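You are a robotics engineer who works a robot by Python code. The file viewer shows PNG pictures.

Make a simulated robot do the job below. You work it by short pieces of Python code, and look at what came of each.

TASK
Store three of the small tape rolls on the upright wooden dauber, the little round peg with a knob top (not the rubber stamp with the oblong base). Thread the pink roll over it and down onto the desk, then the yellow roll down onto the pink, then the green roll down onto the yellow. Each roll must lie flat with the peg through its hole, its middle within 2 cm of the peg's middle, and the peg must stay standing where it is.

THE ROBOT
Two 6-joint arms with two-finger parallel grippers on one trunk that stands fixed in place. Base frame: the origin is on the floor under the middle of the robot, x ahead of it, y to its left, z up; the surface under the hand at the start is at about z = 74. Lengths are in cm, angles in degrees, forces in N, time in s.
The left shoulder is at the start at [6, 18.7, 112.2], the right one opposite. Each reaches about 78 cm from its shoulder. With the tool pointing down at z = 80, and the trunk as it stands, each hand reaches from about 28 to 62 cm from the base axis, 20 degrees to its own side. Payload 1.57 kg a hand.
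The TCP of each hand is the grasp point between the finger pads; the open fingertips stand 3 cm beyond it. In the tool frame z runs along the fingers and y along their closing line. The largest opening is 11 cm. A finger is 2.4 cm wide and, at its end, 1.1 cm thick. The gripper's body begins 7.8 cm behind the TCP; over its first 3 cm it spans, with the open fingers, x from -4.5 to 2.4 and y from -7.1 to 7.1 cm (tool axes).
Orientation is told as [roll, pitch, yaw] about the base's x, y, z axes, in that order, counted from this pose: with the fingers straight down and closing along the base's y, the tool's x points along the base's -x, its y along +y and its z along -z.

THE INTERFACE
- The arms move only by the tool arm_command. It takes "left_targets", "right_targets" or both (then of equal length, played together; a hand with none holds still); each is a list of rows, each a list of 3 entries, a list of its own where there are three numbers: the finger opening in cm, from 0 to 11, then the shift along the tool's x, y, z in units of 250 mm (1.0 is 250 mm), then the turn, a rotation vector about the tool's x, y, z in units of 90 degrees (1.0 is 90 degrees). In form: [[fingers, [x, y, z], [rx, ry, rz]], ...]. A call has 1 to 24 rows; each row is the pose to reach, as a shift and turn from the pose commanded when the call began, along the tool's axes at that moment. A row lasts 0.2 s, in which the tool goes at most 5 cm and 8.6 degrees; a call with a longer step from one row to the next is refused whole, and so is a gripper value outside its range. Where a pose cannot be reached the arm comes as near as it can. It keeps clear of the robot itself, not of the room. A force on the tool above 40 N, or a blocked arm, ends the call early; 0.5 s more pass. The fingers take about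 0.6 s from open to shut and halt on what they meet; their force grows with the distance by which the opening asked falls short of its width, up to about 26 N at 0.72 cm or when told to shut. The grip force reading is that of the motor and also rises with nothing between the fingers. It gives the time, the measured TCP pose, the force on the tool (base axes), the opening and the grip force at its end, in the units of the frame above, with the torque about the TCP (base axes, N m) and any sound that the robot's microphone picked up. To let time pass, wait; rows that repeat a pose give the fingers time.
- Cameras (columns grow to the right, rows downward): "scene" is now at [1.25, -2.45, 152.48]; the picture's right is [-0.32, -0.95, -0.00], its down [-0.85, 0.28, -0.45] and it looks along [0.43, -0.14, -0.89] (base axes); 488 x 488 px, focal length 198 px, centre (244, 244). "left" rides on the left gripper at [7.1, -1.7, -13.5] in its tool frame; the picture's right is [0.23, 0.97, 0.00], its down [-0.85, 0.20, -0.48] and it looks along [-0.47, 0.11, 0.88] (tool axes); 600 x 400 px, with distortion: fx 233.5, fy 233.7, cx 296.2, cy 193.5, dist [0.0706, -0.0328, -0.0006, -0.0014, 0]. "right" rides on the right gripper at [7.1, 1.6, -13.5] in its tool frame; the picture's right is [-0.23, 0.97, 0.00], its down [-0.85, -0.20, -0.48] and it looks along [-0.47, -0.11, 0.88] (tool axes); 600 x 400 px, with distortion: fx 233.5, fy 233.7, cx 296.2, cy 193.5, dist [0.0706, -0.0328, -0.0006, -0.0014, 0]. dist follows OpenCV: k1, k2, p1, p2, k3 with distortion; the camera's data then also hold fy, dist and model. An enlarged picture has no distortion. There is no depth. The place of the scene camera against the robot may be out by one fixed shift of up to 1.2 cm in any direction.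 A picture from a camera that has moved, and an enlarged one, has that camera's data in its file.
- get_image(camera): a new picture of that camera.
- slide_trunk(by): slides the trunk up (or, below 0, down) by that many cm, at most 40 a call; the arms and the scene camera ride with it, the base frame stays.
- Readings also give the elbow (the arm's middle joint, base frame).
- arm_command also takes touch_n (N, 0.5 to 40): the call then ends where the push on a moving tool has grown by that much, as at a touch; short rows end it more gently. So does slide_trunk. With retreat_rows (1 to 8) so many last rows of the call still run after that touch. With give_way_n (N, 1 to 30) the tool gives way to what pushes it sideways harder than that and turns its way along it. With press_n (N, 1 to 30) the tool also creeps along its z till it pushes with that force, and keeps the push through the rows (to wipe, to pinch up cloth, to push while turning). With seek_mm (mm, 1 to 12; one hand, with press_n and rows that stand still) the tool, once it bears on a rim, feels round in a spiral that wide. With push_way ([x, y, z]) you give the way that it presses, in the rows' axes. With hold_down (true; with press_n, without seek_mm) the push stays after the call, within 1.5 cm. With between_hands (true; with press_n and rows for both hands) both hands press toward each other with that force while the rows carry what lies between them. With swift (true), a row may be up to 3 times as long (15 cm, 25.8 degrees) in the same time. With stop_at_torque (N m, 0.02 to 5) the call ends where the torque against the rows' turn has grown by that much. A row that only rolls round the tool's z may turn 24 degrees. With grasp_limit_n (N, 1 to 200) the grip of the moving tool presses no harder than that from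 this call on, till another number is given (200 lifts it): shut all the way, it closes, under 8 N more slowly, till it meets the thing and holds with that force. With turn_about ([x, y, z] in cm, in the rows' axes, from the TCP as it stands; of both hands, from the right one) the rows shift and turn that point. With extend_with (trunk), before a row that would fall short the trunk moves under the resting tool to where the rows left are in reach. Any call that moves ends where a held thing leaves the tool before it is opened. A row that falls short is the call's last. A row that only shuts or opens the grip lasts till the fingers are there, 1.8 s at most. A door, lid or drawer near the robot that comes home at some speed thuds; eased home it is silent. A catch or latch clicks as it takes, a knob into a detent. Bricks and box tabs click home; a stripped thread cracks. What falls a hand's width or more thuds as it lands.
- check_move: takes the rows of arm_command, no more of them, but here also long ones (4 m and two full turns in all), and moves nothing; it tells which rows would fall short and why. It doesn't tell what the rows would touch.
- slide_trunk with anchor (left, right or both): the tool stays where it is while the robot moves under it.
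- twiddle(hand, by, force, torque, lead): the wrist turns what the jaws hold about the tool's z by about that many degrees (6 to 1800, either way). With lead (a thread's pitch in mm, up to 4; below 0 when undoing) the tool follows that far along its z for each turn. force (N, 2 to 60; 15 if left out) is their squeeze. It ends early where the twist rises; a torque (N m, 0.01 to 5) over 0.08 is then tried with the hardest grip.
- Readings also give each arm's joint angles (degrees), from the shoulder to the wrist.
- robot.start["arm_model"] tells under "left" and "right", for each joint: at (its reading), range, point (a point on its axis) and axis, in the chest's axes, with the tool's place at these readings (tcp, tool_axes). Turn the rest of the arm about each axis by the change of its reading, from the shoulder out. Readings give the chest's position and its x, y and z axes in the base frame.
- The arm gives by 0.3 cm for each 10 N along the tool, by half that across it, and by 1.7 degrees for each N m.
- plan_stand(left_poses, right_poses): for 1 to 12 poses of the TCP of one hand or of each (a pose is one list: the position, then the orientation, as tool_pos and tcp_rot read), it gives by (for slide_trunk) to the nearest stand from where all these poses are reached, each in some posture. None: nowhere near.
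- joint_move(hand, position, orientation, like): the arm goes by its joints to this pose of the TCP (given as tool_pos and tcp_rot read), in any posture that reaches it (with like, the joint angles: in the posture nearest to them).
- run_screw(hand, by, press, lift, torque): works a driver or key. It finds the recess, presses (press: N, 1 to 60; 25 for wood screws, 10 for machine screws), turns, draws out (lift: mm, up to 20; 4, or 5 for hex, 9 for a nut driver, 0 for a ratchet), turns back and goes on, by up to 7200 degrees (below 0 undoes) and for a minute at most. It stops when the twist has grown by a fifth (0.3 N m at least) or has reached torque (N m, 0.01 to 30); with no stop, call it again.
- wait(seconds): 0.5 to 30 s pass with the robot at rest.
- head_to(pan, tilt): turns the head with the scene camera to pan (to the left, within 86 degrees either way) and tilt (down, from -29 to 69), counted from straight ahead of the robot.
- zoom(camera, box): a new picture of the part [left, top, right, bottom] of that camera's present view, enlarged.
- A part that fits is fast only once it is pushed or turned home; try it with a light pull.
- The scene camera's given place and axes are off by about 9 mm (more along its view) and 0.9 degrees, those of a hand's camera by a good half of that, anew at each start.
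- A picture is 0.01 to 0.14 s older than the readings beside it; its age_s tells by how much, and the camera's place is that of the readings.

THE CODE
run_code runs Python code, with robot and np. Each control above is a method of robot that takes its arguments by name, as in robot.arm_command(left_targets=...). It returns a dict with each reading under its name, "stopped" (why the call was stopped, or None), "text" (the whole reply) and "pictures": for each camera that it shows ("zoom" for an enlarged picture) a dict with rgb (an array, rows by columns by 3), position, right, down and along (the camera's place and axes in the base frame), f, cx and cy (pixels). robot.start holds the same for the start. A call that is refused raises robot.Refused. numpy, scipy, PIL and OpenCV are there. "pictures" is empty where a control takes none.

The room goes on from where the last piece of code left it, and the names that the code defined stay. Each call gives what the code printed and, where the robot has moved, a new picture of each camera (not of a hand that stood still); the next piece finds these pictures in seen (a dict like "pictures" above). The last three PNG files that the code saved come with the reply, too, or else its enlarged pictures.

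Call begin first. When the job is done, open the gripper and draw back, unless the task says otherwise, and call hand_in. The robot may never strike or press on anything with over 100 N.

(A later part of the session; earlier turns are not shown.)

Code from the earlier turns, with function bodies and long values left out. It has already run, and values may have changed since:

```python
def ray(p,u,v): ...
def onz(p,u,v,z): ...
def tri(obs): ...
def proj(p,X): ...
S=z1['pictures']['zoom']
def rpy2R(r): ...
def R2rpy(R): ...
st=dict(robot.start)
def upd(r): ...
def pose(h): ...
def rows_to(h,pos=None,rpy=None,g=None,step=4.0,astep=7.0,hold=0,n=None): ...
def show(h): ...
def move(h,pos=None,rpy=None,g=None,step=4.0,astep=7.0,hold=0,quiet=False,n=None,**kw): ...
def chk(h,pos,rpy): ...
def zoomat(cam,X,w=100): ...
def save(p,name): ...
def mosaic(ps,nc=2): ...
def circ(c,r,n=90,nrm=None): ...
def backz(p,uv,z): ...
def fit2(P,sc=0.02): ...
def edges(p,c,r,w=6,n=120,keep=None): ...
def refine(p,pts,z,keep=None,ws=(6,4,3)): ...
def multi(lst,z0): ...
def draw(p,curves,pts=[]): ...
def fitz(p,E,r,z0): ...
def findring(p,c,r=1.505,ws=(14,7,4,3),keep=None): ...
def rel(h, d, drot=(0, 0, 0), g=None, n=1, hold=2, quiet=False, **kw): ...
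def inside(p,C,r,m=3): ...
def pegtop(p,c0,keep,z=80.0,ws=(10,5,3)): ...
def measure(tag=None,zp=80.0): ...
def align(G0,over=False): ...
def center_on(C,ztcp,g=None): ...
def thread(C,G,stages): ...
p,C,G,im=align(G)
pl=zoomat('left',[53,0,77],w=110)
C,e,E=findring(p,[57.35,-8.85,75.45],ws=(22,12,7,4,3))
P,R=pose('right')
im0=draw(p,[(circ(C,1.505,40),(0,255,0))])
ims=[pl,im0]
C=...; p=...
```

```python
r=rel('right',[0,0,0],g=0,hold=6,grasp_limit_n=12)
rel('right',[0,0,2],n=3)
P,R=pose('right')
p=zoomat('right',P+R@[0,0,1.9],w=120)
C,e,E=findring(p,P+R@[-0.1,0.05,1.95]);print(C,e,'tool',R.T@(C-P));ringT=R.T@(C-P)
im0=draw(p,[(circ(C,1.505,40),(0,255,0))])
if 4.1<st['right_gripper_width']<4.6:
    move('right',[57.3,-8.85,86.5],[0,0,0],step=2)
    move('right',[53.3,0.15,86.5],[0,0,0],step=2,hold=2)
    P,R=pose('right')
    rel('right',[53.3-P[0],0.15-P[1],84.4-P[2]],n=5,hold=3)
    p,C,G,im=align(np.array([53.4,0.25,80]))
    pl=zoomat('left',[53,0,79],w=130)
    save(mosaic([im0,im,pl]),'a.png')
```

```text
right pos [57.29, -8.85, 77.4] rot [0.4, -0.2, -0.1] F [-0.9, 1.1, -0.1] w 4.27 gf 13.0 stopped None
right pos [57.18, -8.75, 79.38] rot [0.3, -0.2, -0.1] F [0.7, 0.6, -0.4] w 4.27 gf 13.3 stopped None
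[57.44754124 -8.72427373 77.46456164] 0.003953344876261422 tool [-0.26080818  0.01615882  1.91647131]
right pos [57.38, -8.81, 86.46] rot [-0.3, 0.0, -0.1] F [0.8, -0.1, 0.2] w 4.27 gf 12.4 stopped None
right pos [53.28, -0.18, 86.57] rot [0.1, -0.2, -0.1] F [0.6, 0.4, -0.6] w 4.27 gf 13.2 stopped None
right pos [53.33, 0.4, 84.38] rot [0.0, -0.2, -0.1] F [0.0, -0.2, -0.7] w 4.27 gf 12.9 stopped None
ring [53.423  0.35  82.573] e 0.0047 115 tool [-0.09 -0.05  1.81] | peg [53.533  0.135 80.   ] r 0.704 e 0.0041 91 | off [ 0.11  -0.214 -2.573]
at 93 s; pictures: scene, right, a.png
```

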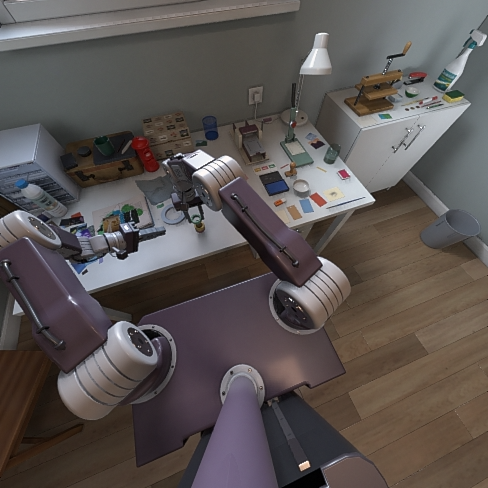

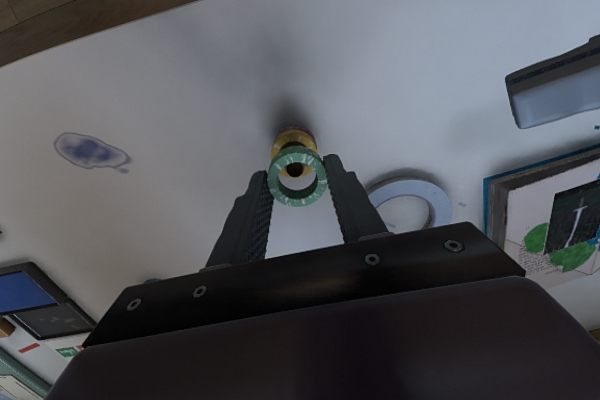

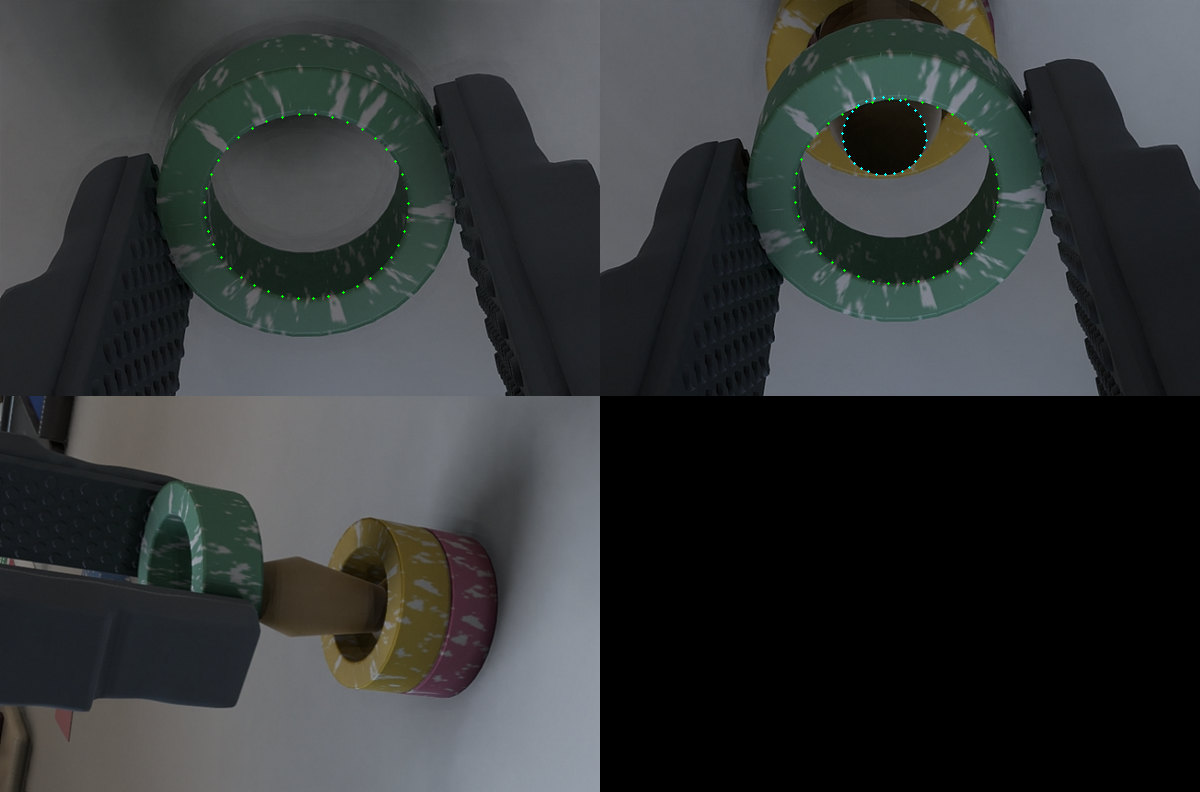

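```python
C,G,ims=thread(C,G,[-0.4,-1.7,-1.4])
if not st['stopped'] and np.linalg.norm((G-C)[:2])<0.2:
    r=rel('right',[0,0,-1.1],n=10,hold=2,touch_n=2.5)
    p,C,G,im=align(G);ims.append(im)
pl=zoomat('left',[53,0,78],w=110);save(mosaic(ims[-3:]+[pl]),'a.png')
```

```text
right pos [53.26, 0.13, 84.08] rot [0.0, -0.2, -0.1] F [0.7, -0.5, 0.6] w 4.27 gf 12.6 stopped None
ring [53.474  0.299 82.046] e 0.0038 116 tool [-0.21  0.17  2.03] | peg [53.417  0.24  80.   ] r 0.698 e 0.0038 89 | off [-0.057 -0.059 -2.046]
right pos [53.18, 0.33, 82.41] rot [0.0, -0.2, -0.1] F [-0.2, -0.4, -1.2] w 4.27 gf 13.0 stopped None
ring [53.392  0.325 80.277] e 0.0037 120 tool [-0.2  -0.    2.13] | peg [53.391  0.317 80.   ] r 0.695 e 0.0056 118 | off [-0.001 -0.008 -0.277]
right pos [53.31, 0.2, 80.93] rot [0.0, -0.2, -0.1] F [0.0, 0.3, 0.3] w 4.27 gf 12.8 stopped None
ring [53.371  0.297 78.886] e 0.0029 92 tool [-0.05  0.1   2.04] | peg [53.396  0.282 80.   ] r 0.696 e 0.0043 119 | off [ 0.024 -0.015  1.114]
right pos [53.21, 0.29, 80.33] rot [0.0, -0.2, -0.1] F [-0.5, 0.5, 0.5] w 4.27 gf 12.7 stopped stopped in row 7 (right hand): the force on the tool changed by as much as was asked; the commanded pose now lies on the row's line, as far along as the tool got
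ring [53.462  0.321 78.483] e 0.003 82 tool [-0.25  0.03  1.85] | peg [53.524  0.262 80.   ] r 0.703 e 0.0032 117 | off [ 0.062 -0.059  1.517]
at 100 s; pictures: scene, right, a.png
```

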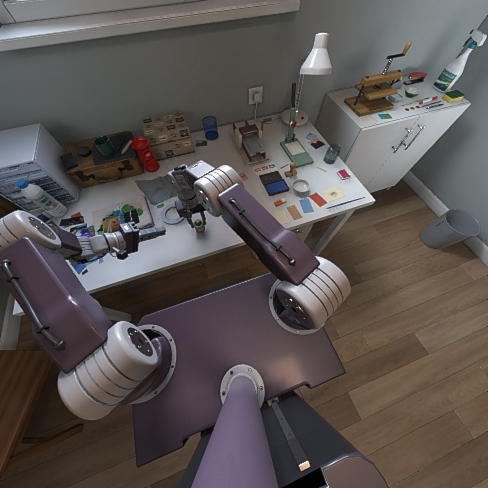

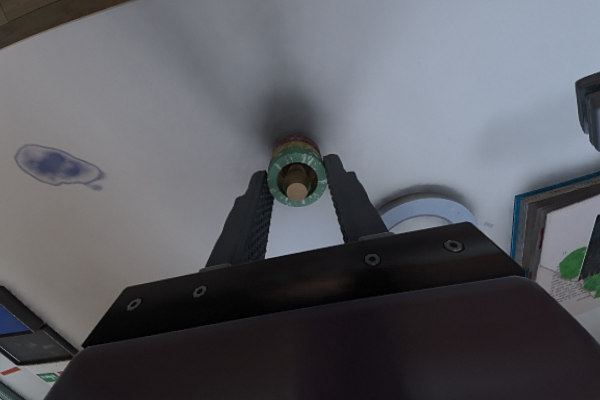

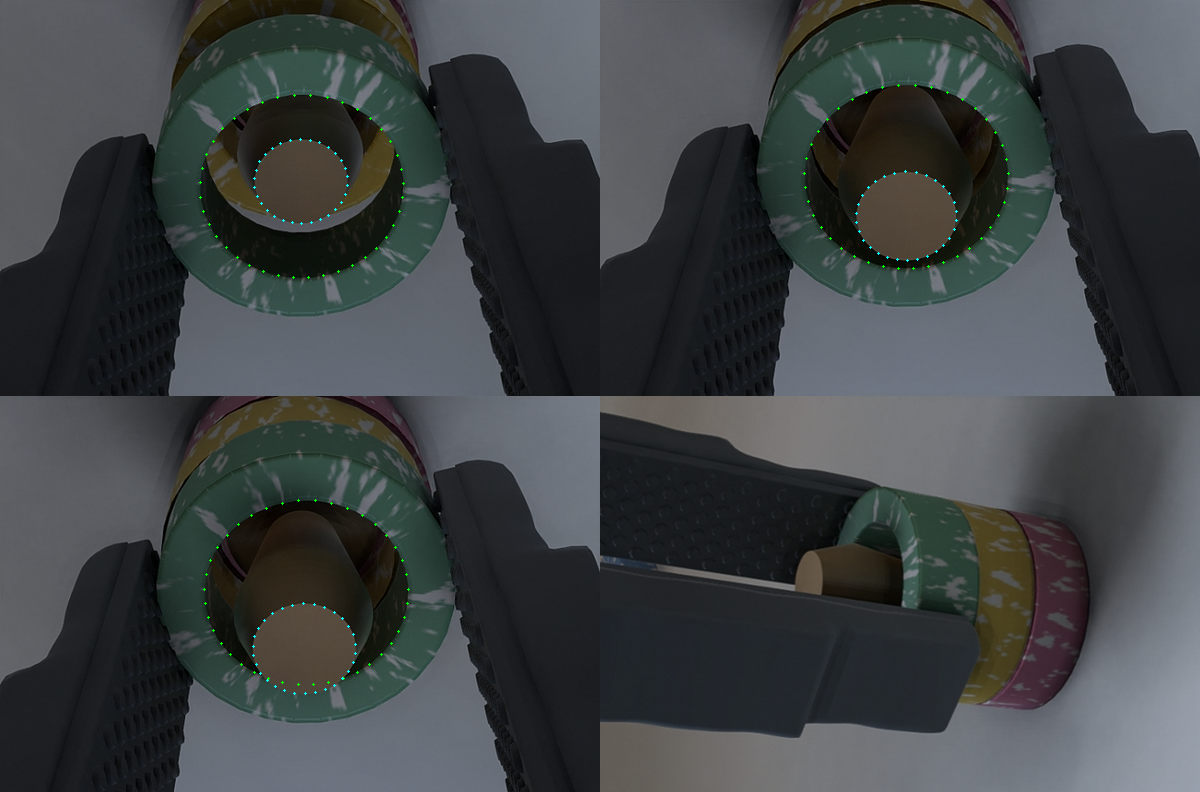

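```python
rel('right',[0,0,0],g=5.2,hold=3)
rel('right',[0,0,0],g=7.5,hold=1)
rel('right',[0,0,9],n=7)
move('right',[50,-6,90],[0,0,0],g=11,step=2,hold=2)
upd(robot.wait(seconds=2))
pr=zoomat('right',[53.3,0.1,77]);pl=zoomat('left',[53,0,77],w=110)
G,x,e,n=pegtop(pr,[53.35,0.15],None,ws=(16,8,4,3));print('peg top',G,x,e)
C,e,E=findring(pr,[G[0],G[1],78.4],ws=(8,5,3),keep=lambda E:np.linalg.norm(E-proj(pr,[G[0],G[1],79.4])[0],axis=1)>68);print('green',C,e,len(E))
save(mosaic([pr,pl]),'a.png')
```

```text
right pos [53.23, 0.27, 80.36] rot [0.0, -0.1, -0.1] F [1.0, -0.1, 0.1] w 5.14 gf 0.0 stopped None
right pos [53.29, 0.17, 80.37] rot [0.0, -0.1, -0.1] F [0.0, -0.2, 0.2] w 7.47 gf 0.0 stopped None
right pos [53.21, 0.27, 89.45] rot [0.0, -0.1, -0.1] F [-0.4, -0.3, -1.1] w 7.47 gf 0.1 stopped None
right pos [50.08, -6.17, 89.92] rot [0.3, -0.1, -0.1] F [-0.2, 0.7, -0.8] w 10.94 gf 0.1 stopped None
peg top [53.39894503  0.25004866 80.        ] [53.39782735  0.2500269   0.69738509] 0.004891379528045969
green [53.34287884  0.28211575 78.33204672] 0.004056407923548222 84
at 107 s; pictures: scene, right, a.png
```

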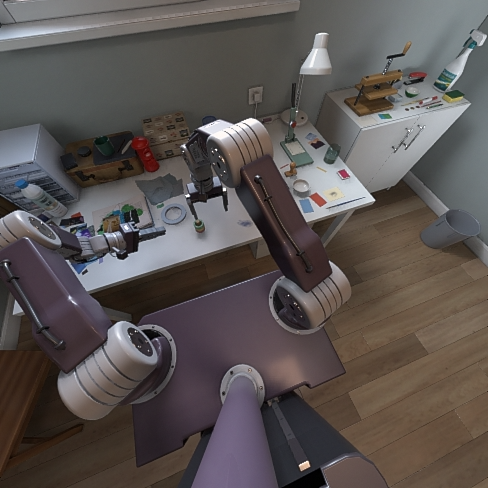

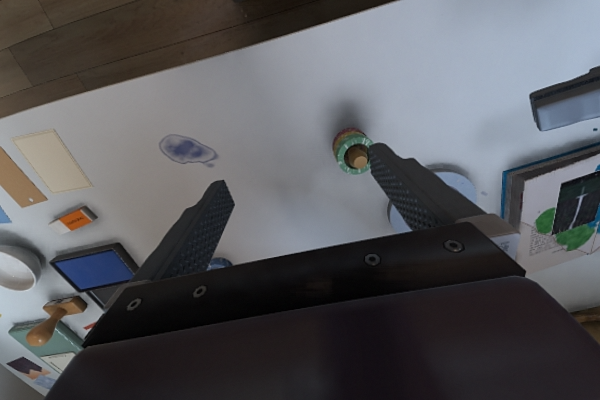

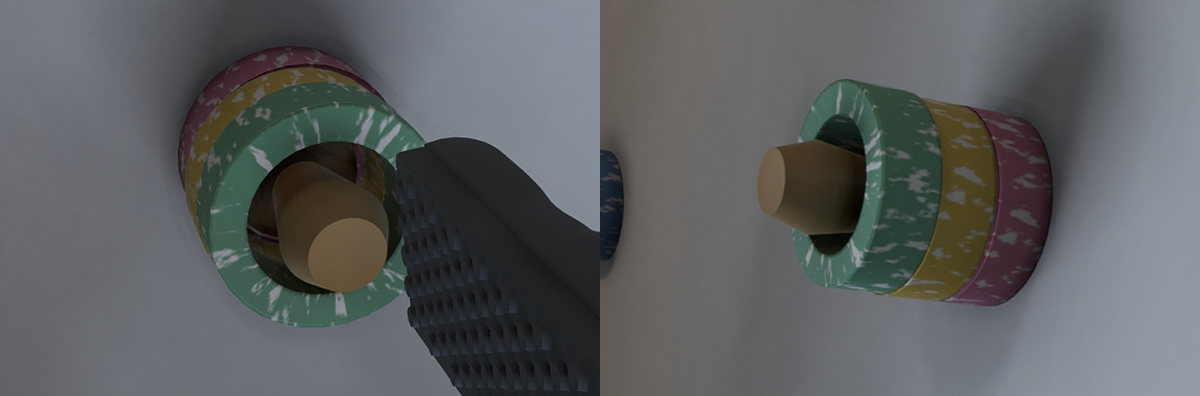

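```python
move('right',[48,-12,102],[0,0,0],step=3)
move('right',[41.5,-31.7,106],[0,0,0],step=3)
move('left',[49,21,96],[-55,0,20],step=3)
move('left',[42,22,103],[0,0,0],g=11,step=3,hold=2)
upd(robot.wait(seconds=1))
z=robot.zoom(camera='scene',box=[180,165,300,265])['pictures']['zoom']
pl=zoomat('left',[53,0,77]);pr=zoomat('right',[53,0,77])
save(mosaic([S,z,pl,pr]),'a.png')
```

```text
right pos [48.2, -12.0, 102.07] rot [0.1, 0.2, 0.5] F [0.4, 0.3, 0.1] w 10.94 gf 0.1 stopped None
right pos [41.13, -31.67, 105.84] rot [-0.1, -0.2, 0.0] F [0.1, 0.0, -0.1] w 10.94 gf 0.2 stopped None
left pos [49.02, 21.16, 95.93] rot [-55.2, -0.2, 20.3] F [-1.2, 0.9, 0.7] w 0.47 gf 0.1 stopped None
left pos [42.11, 21.88, 102.99] rot [0.2, 0.4, -0.3] F [-0.8, 0.0, 0.2] w 10.98 gf 0.2 stopped None
at 116 s; pictures: scene, right, left, a.png
```

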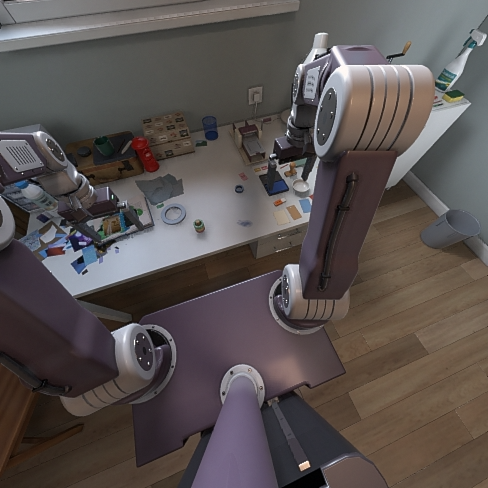

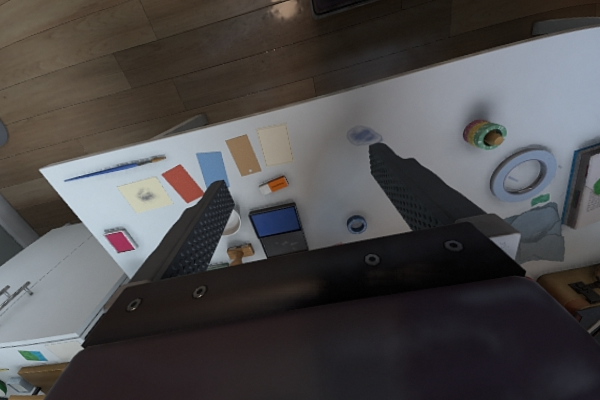

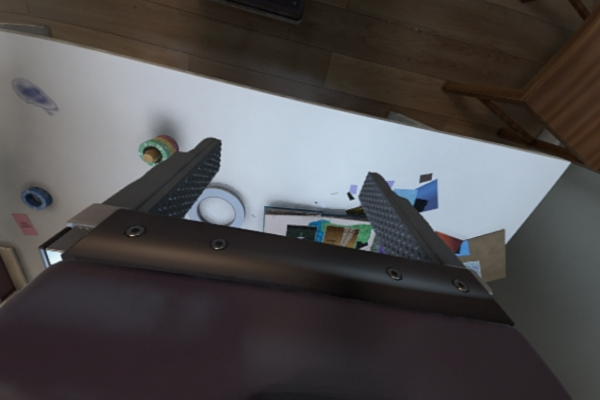

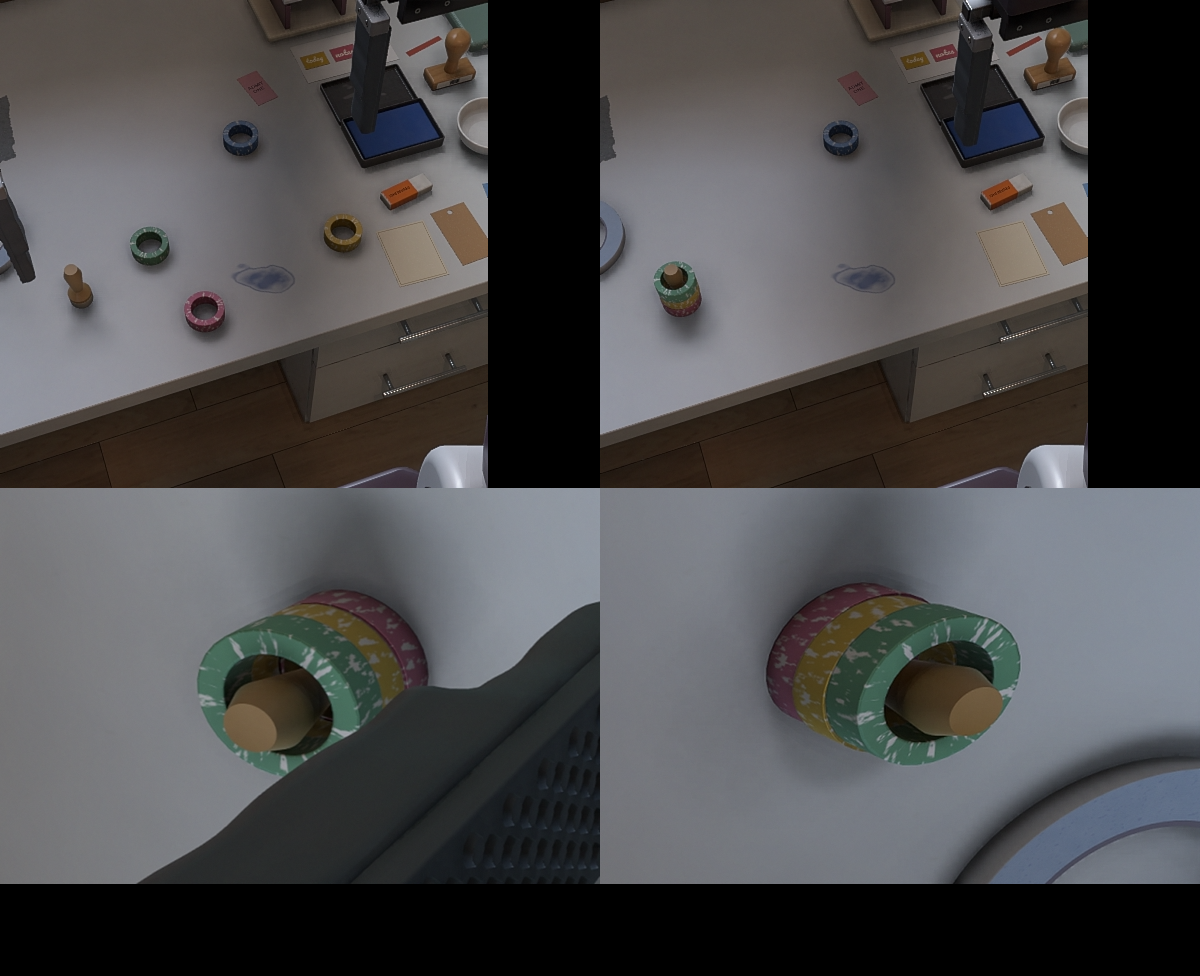

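Request:
hand_in()

```text
Handed in.
```

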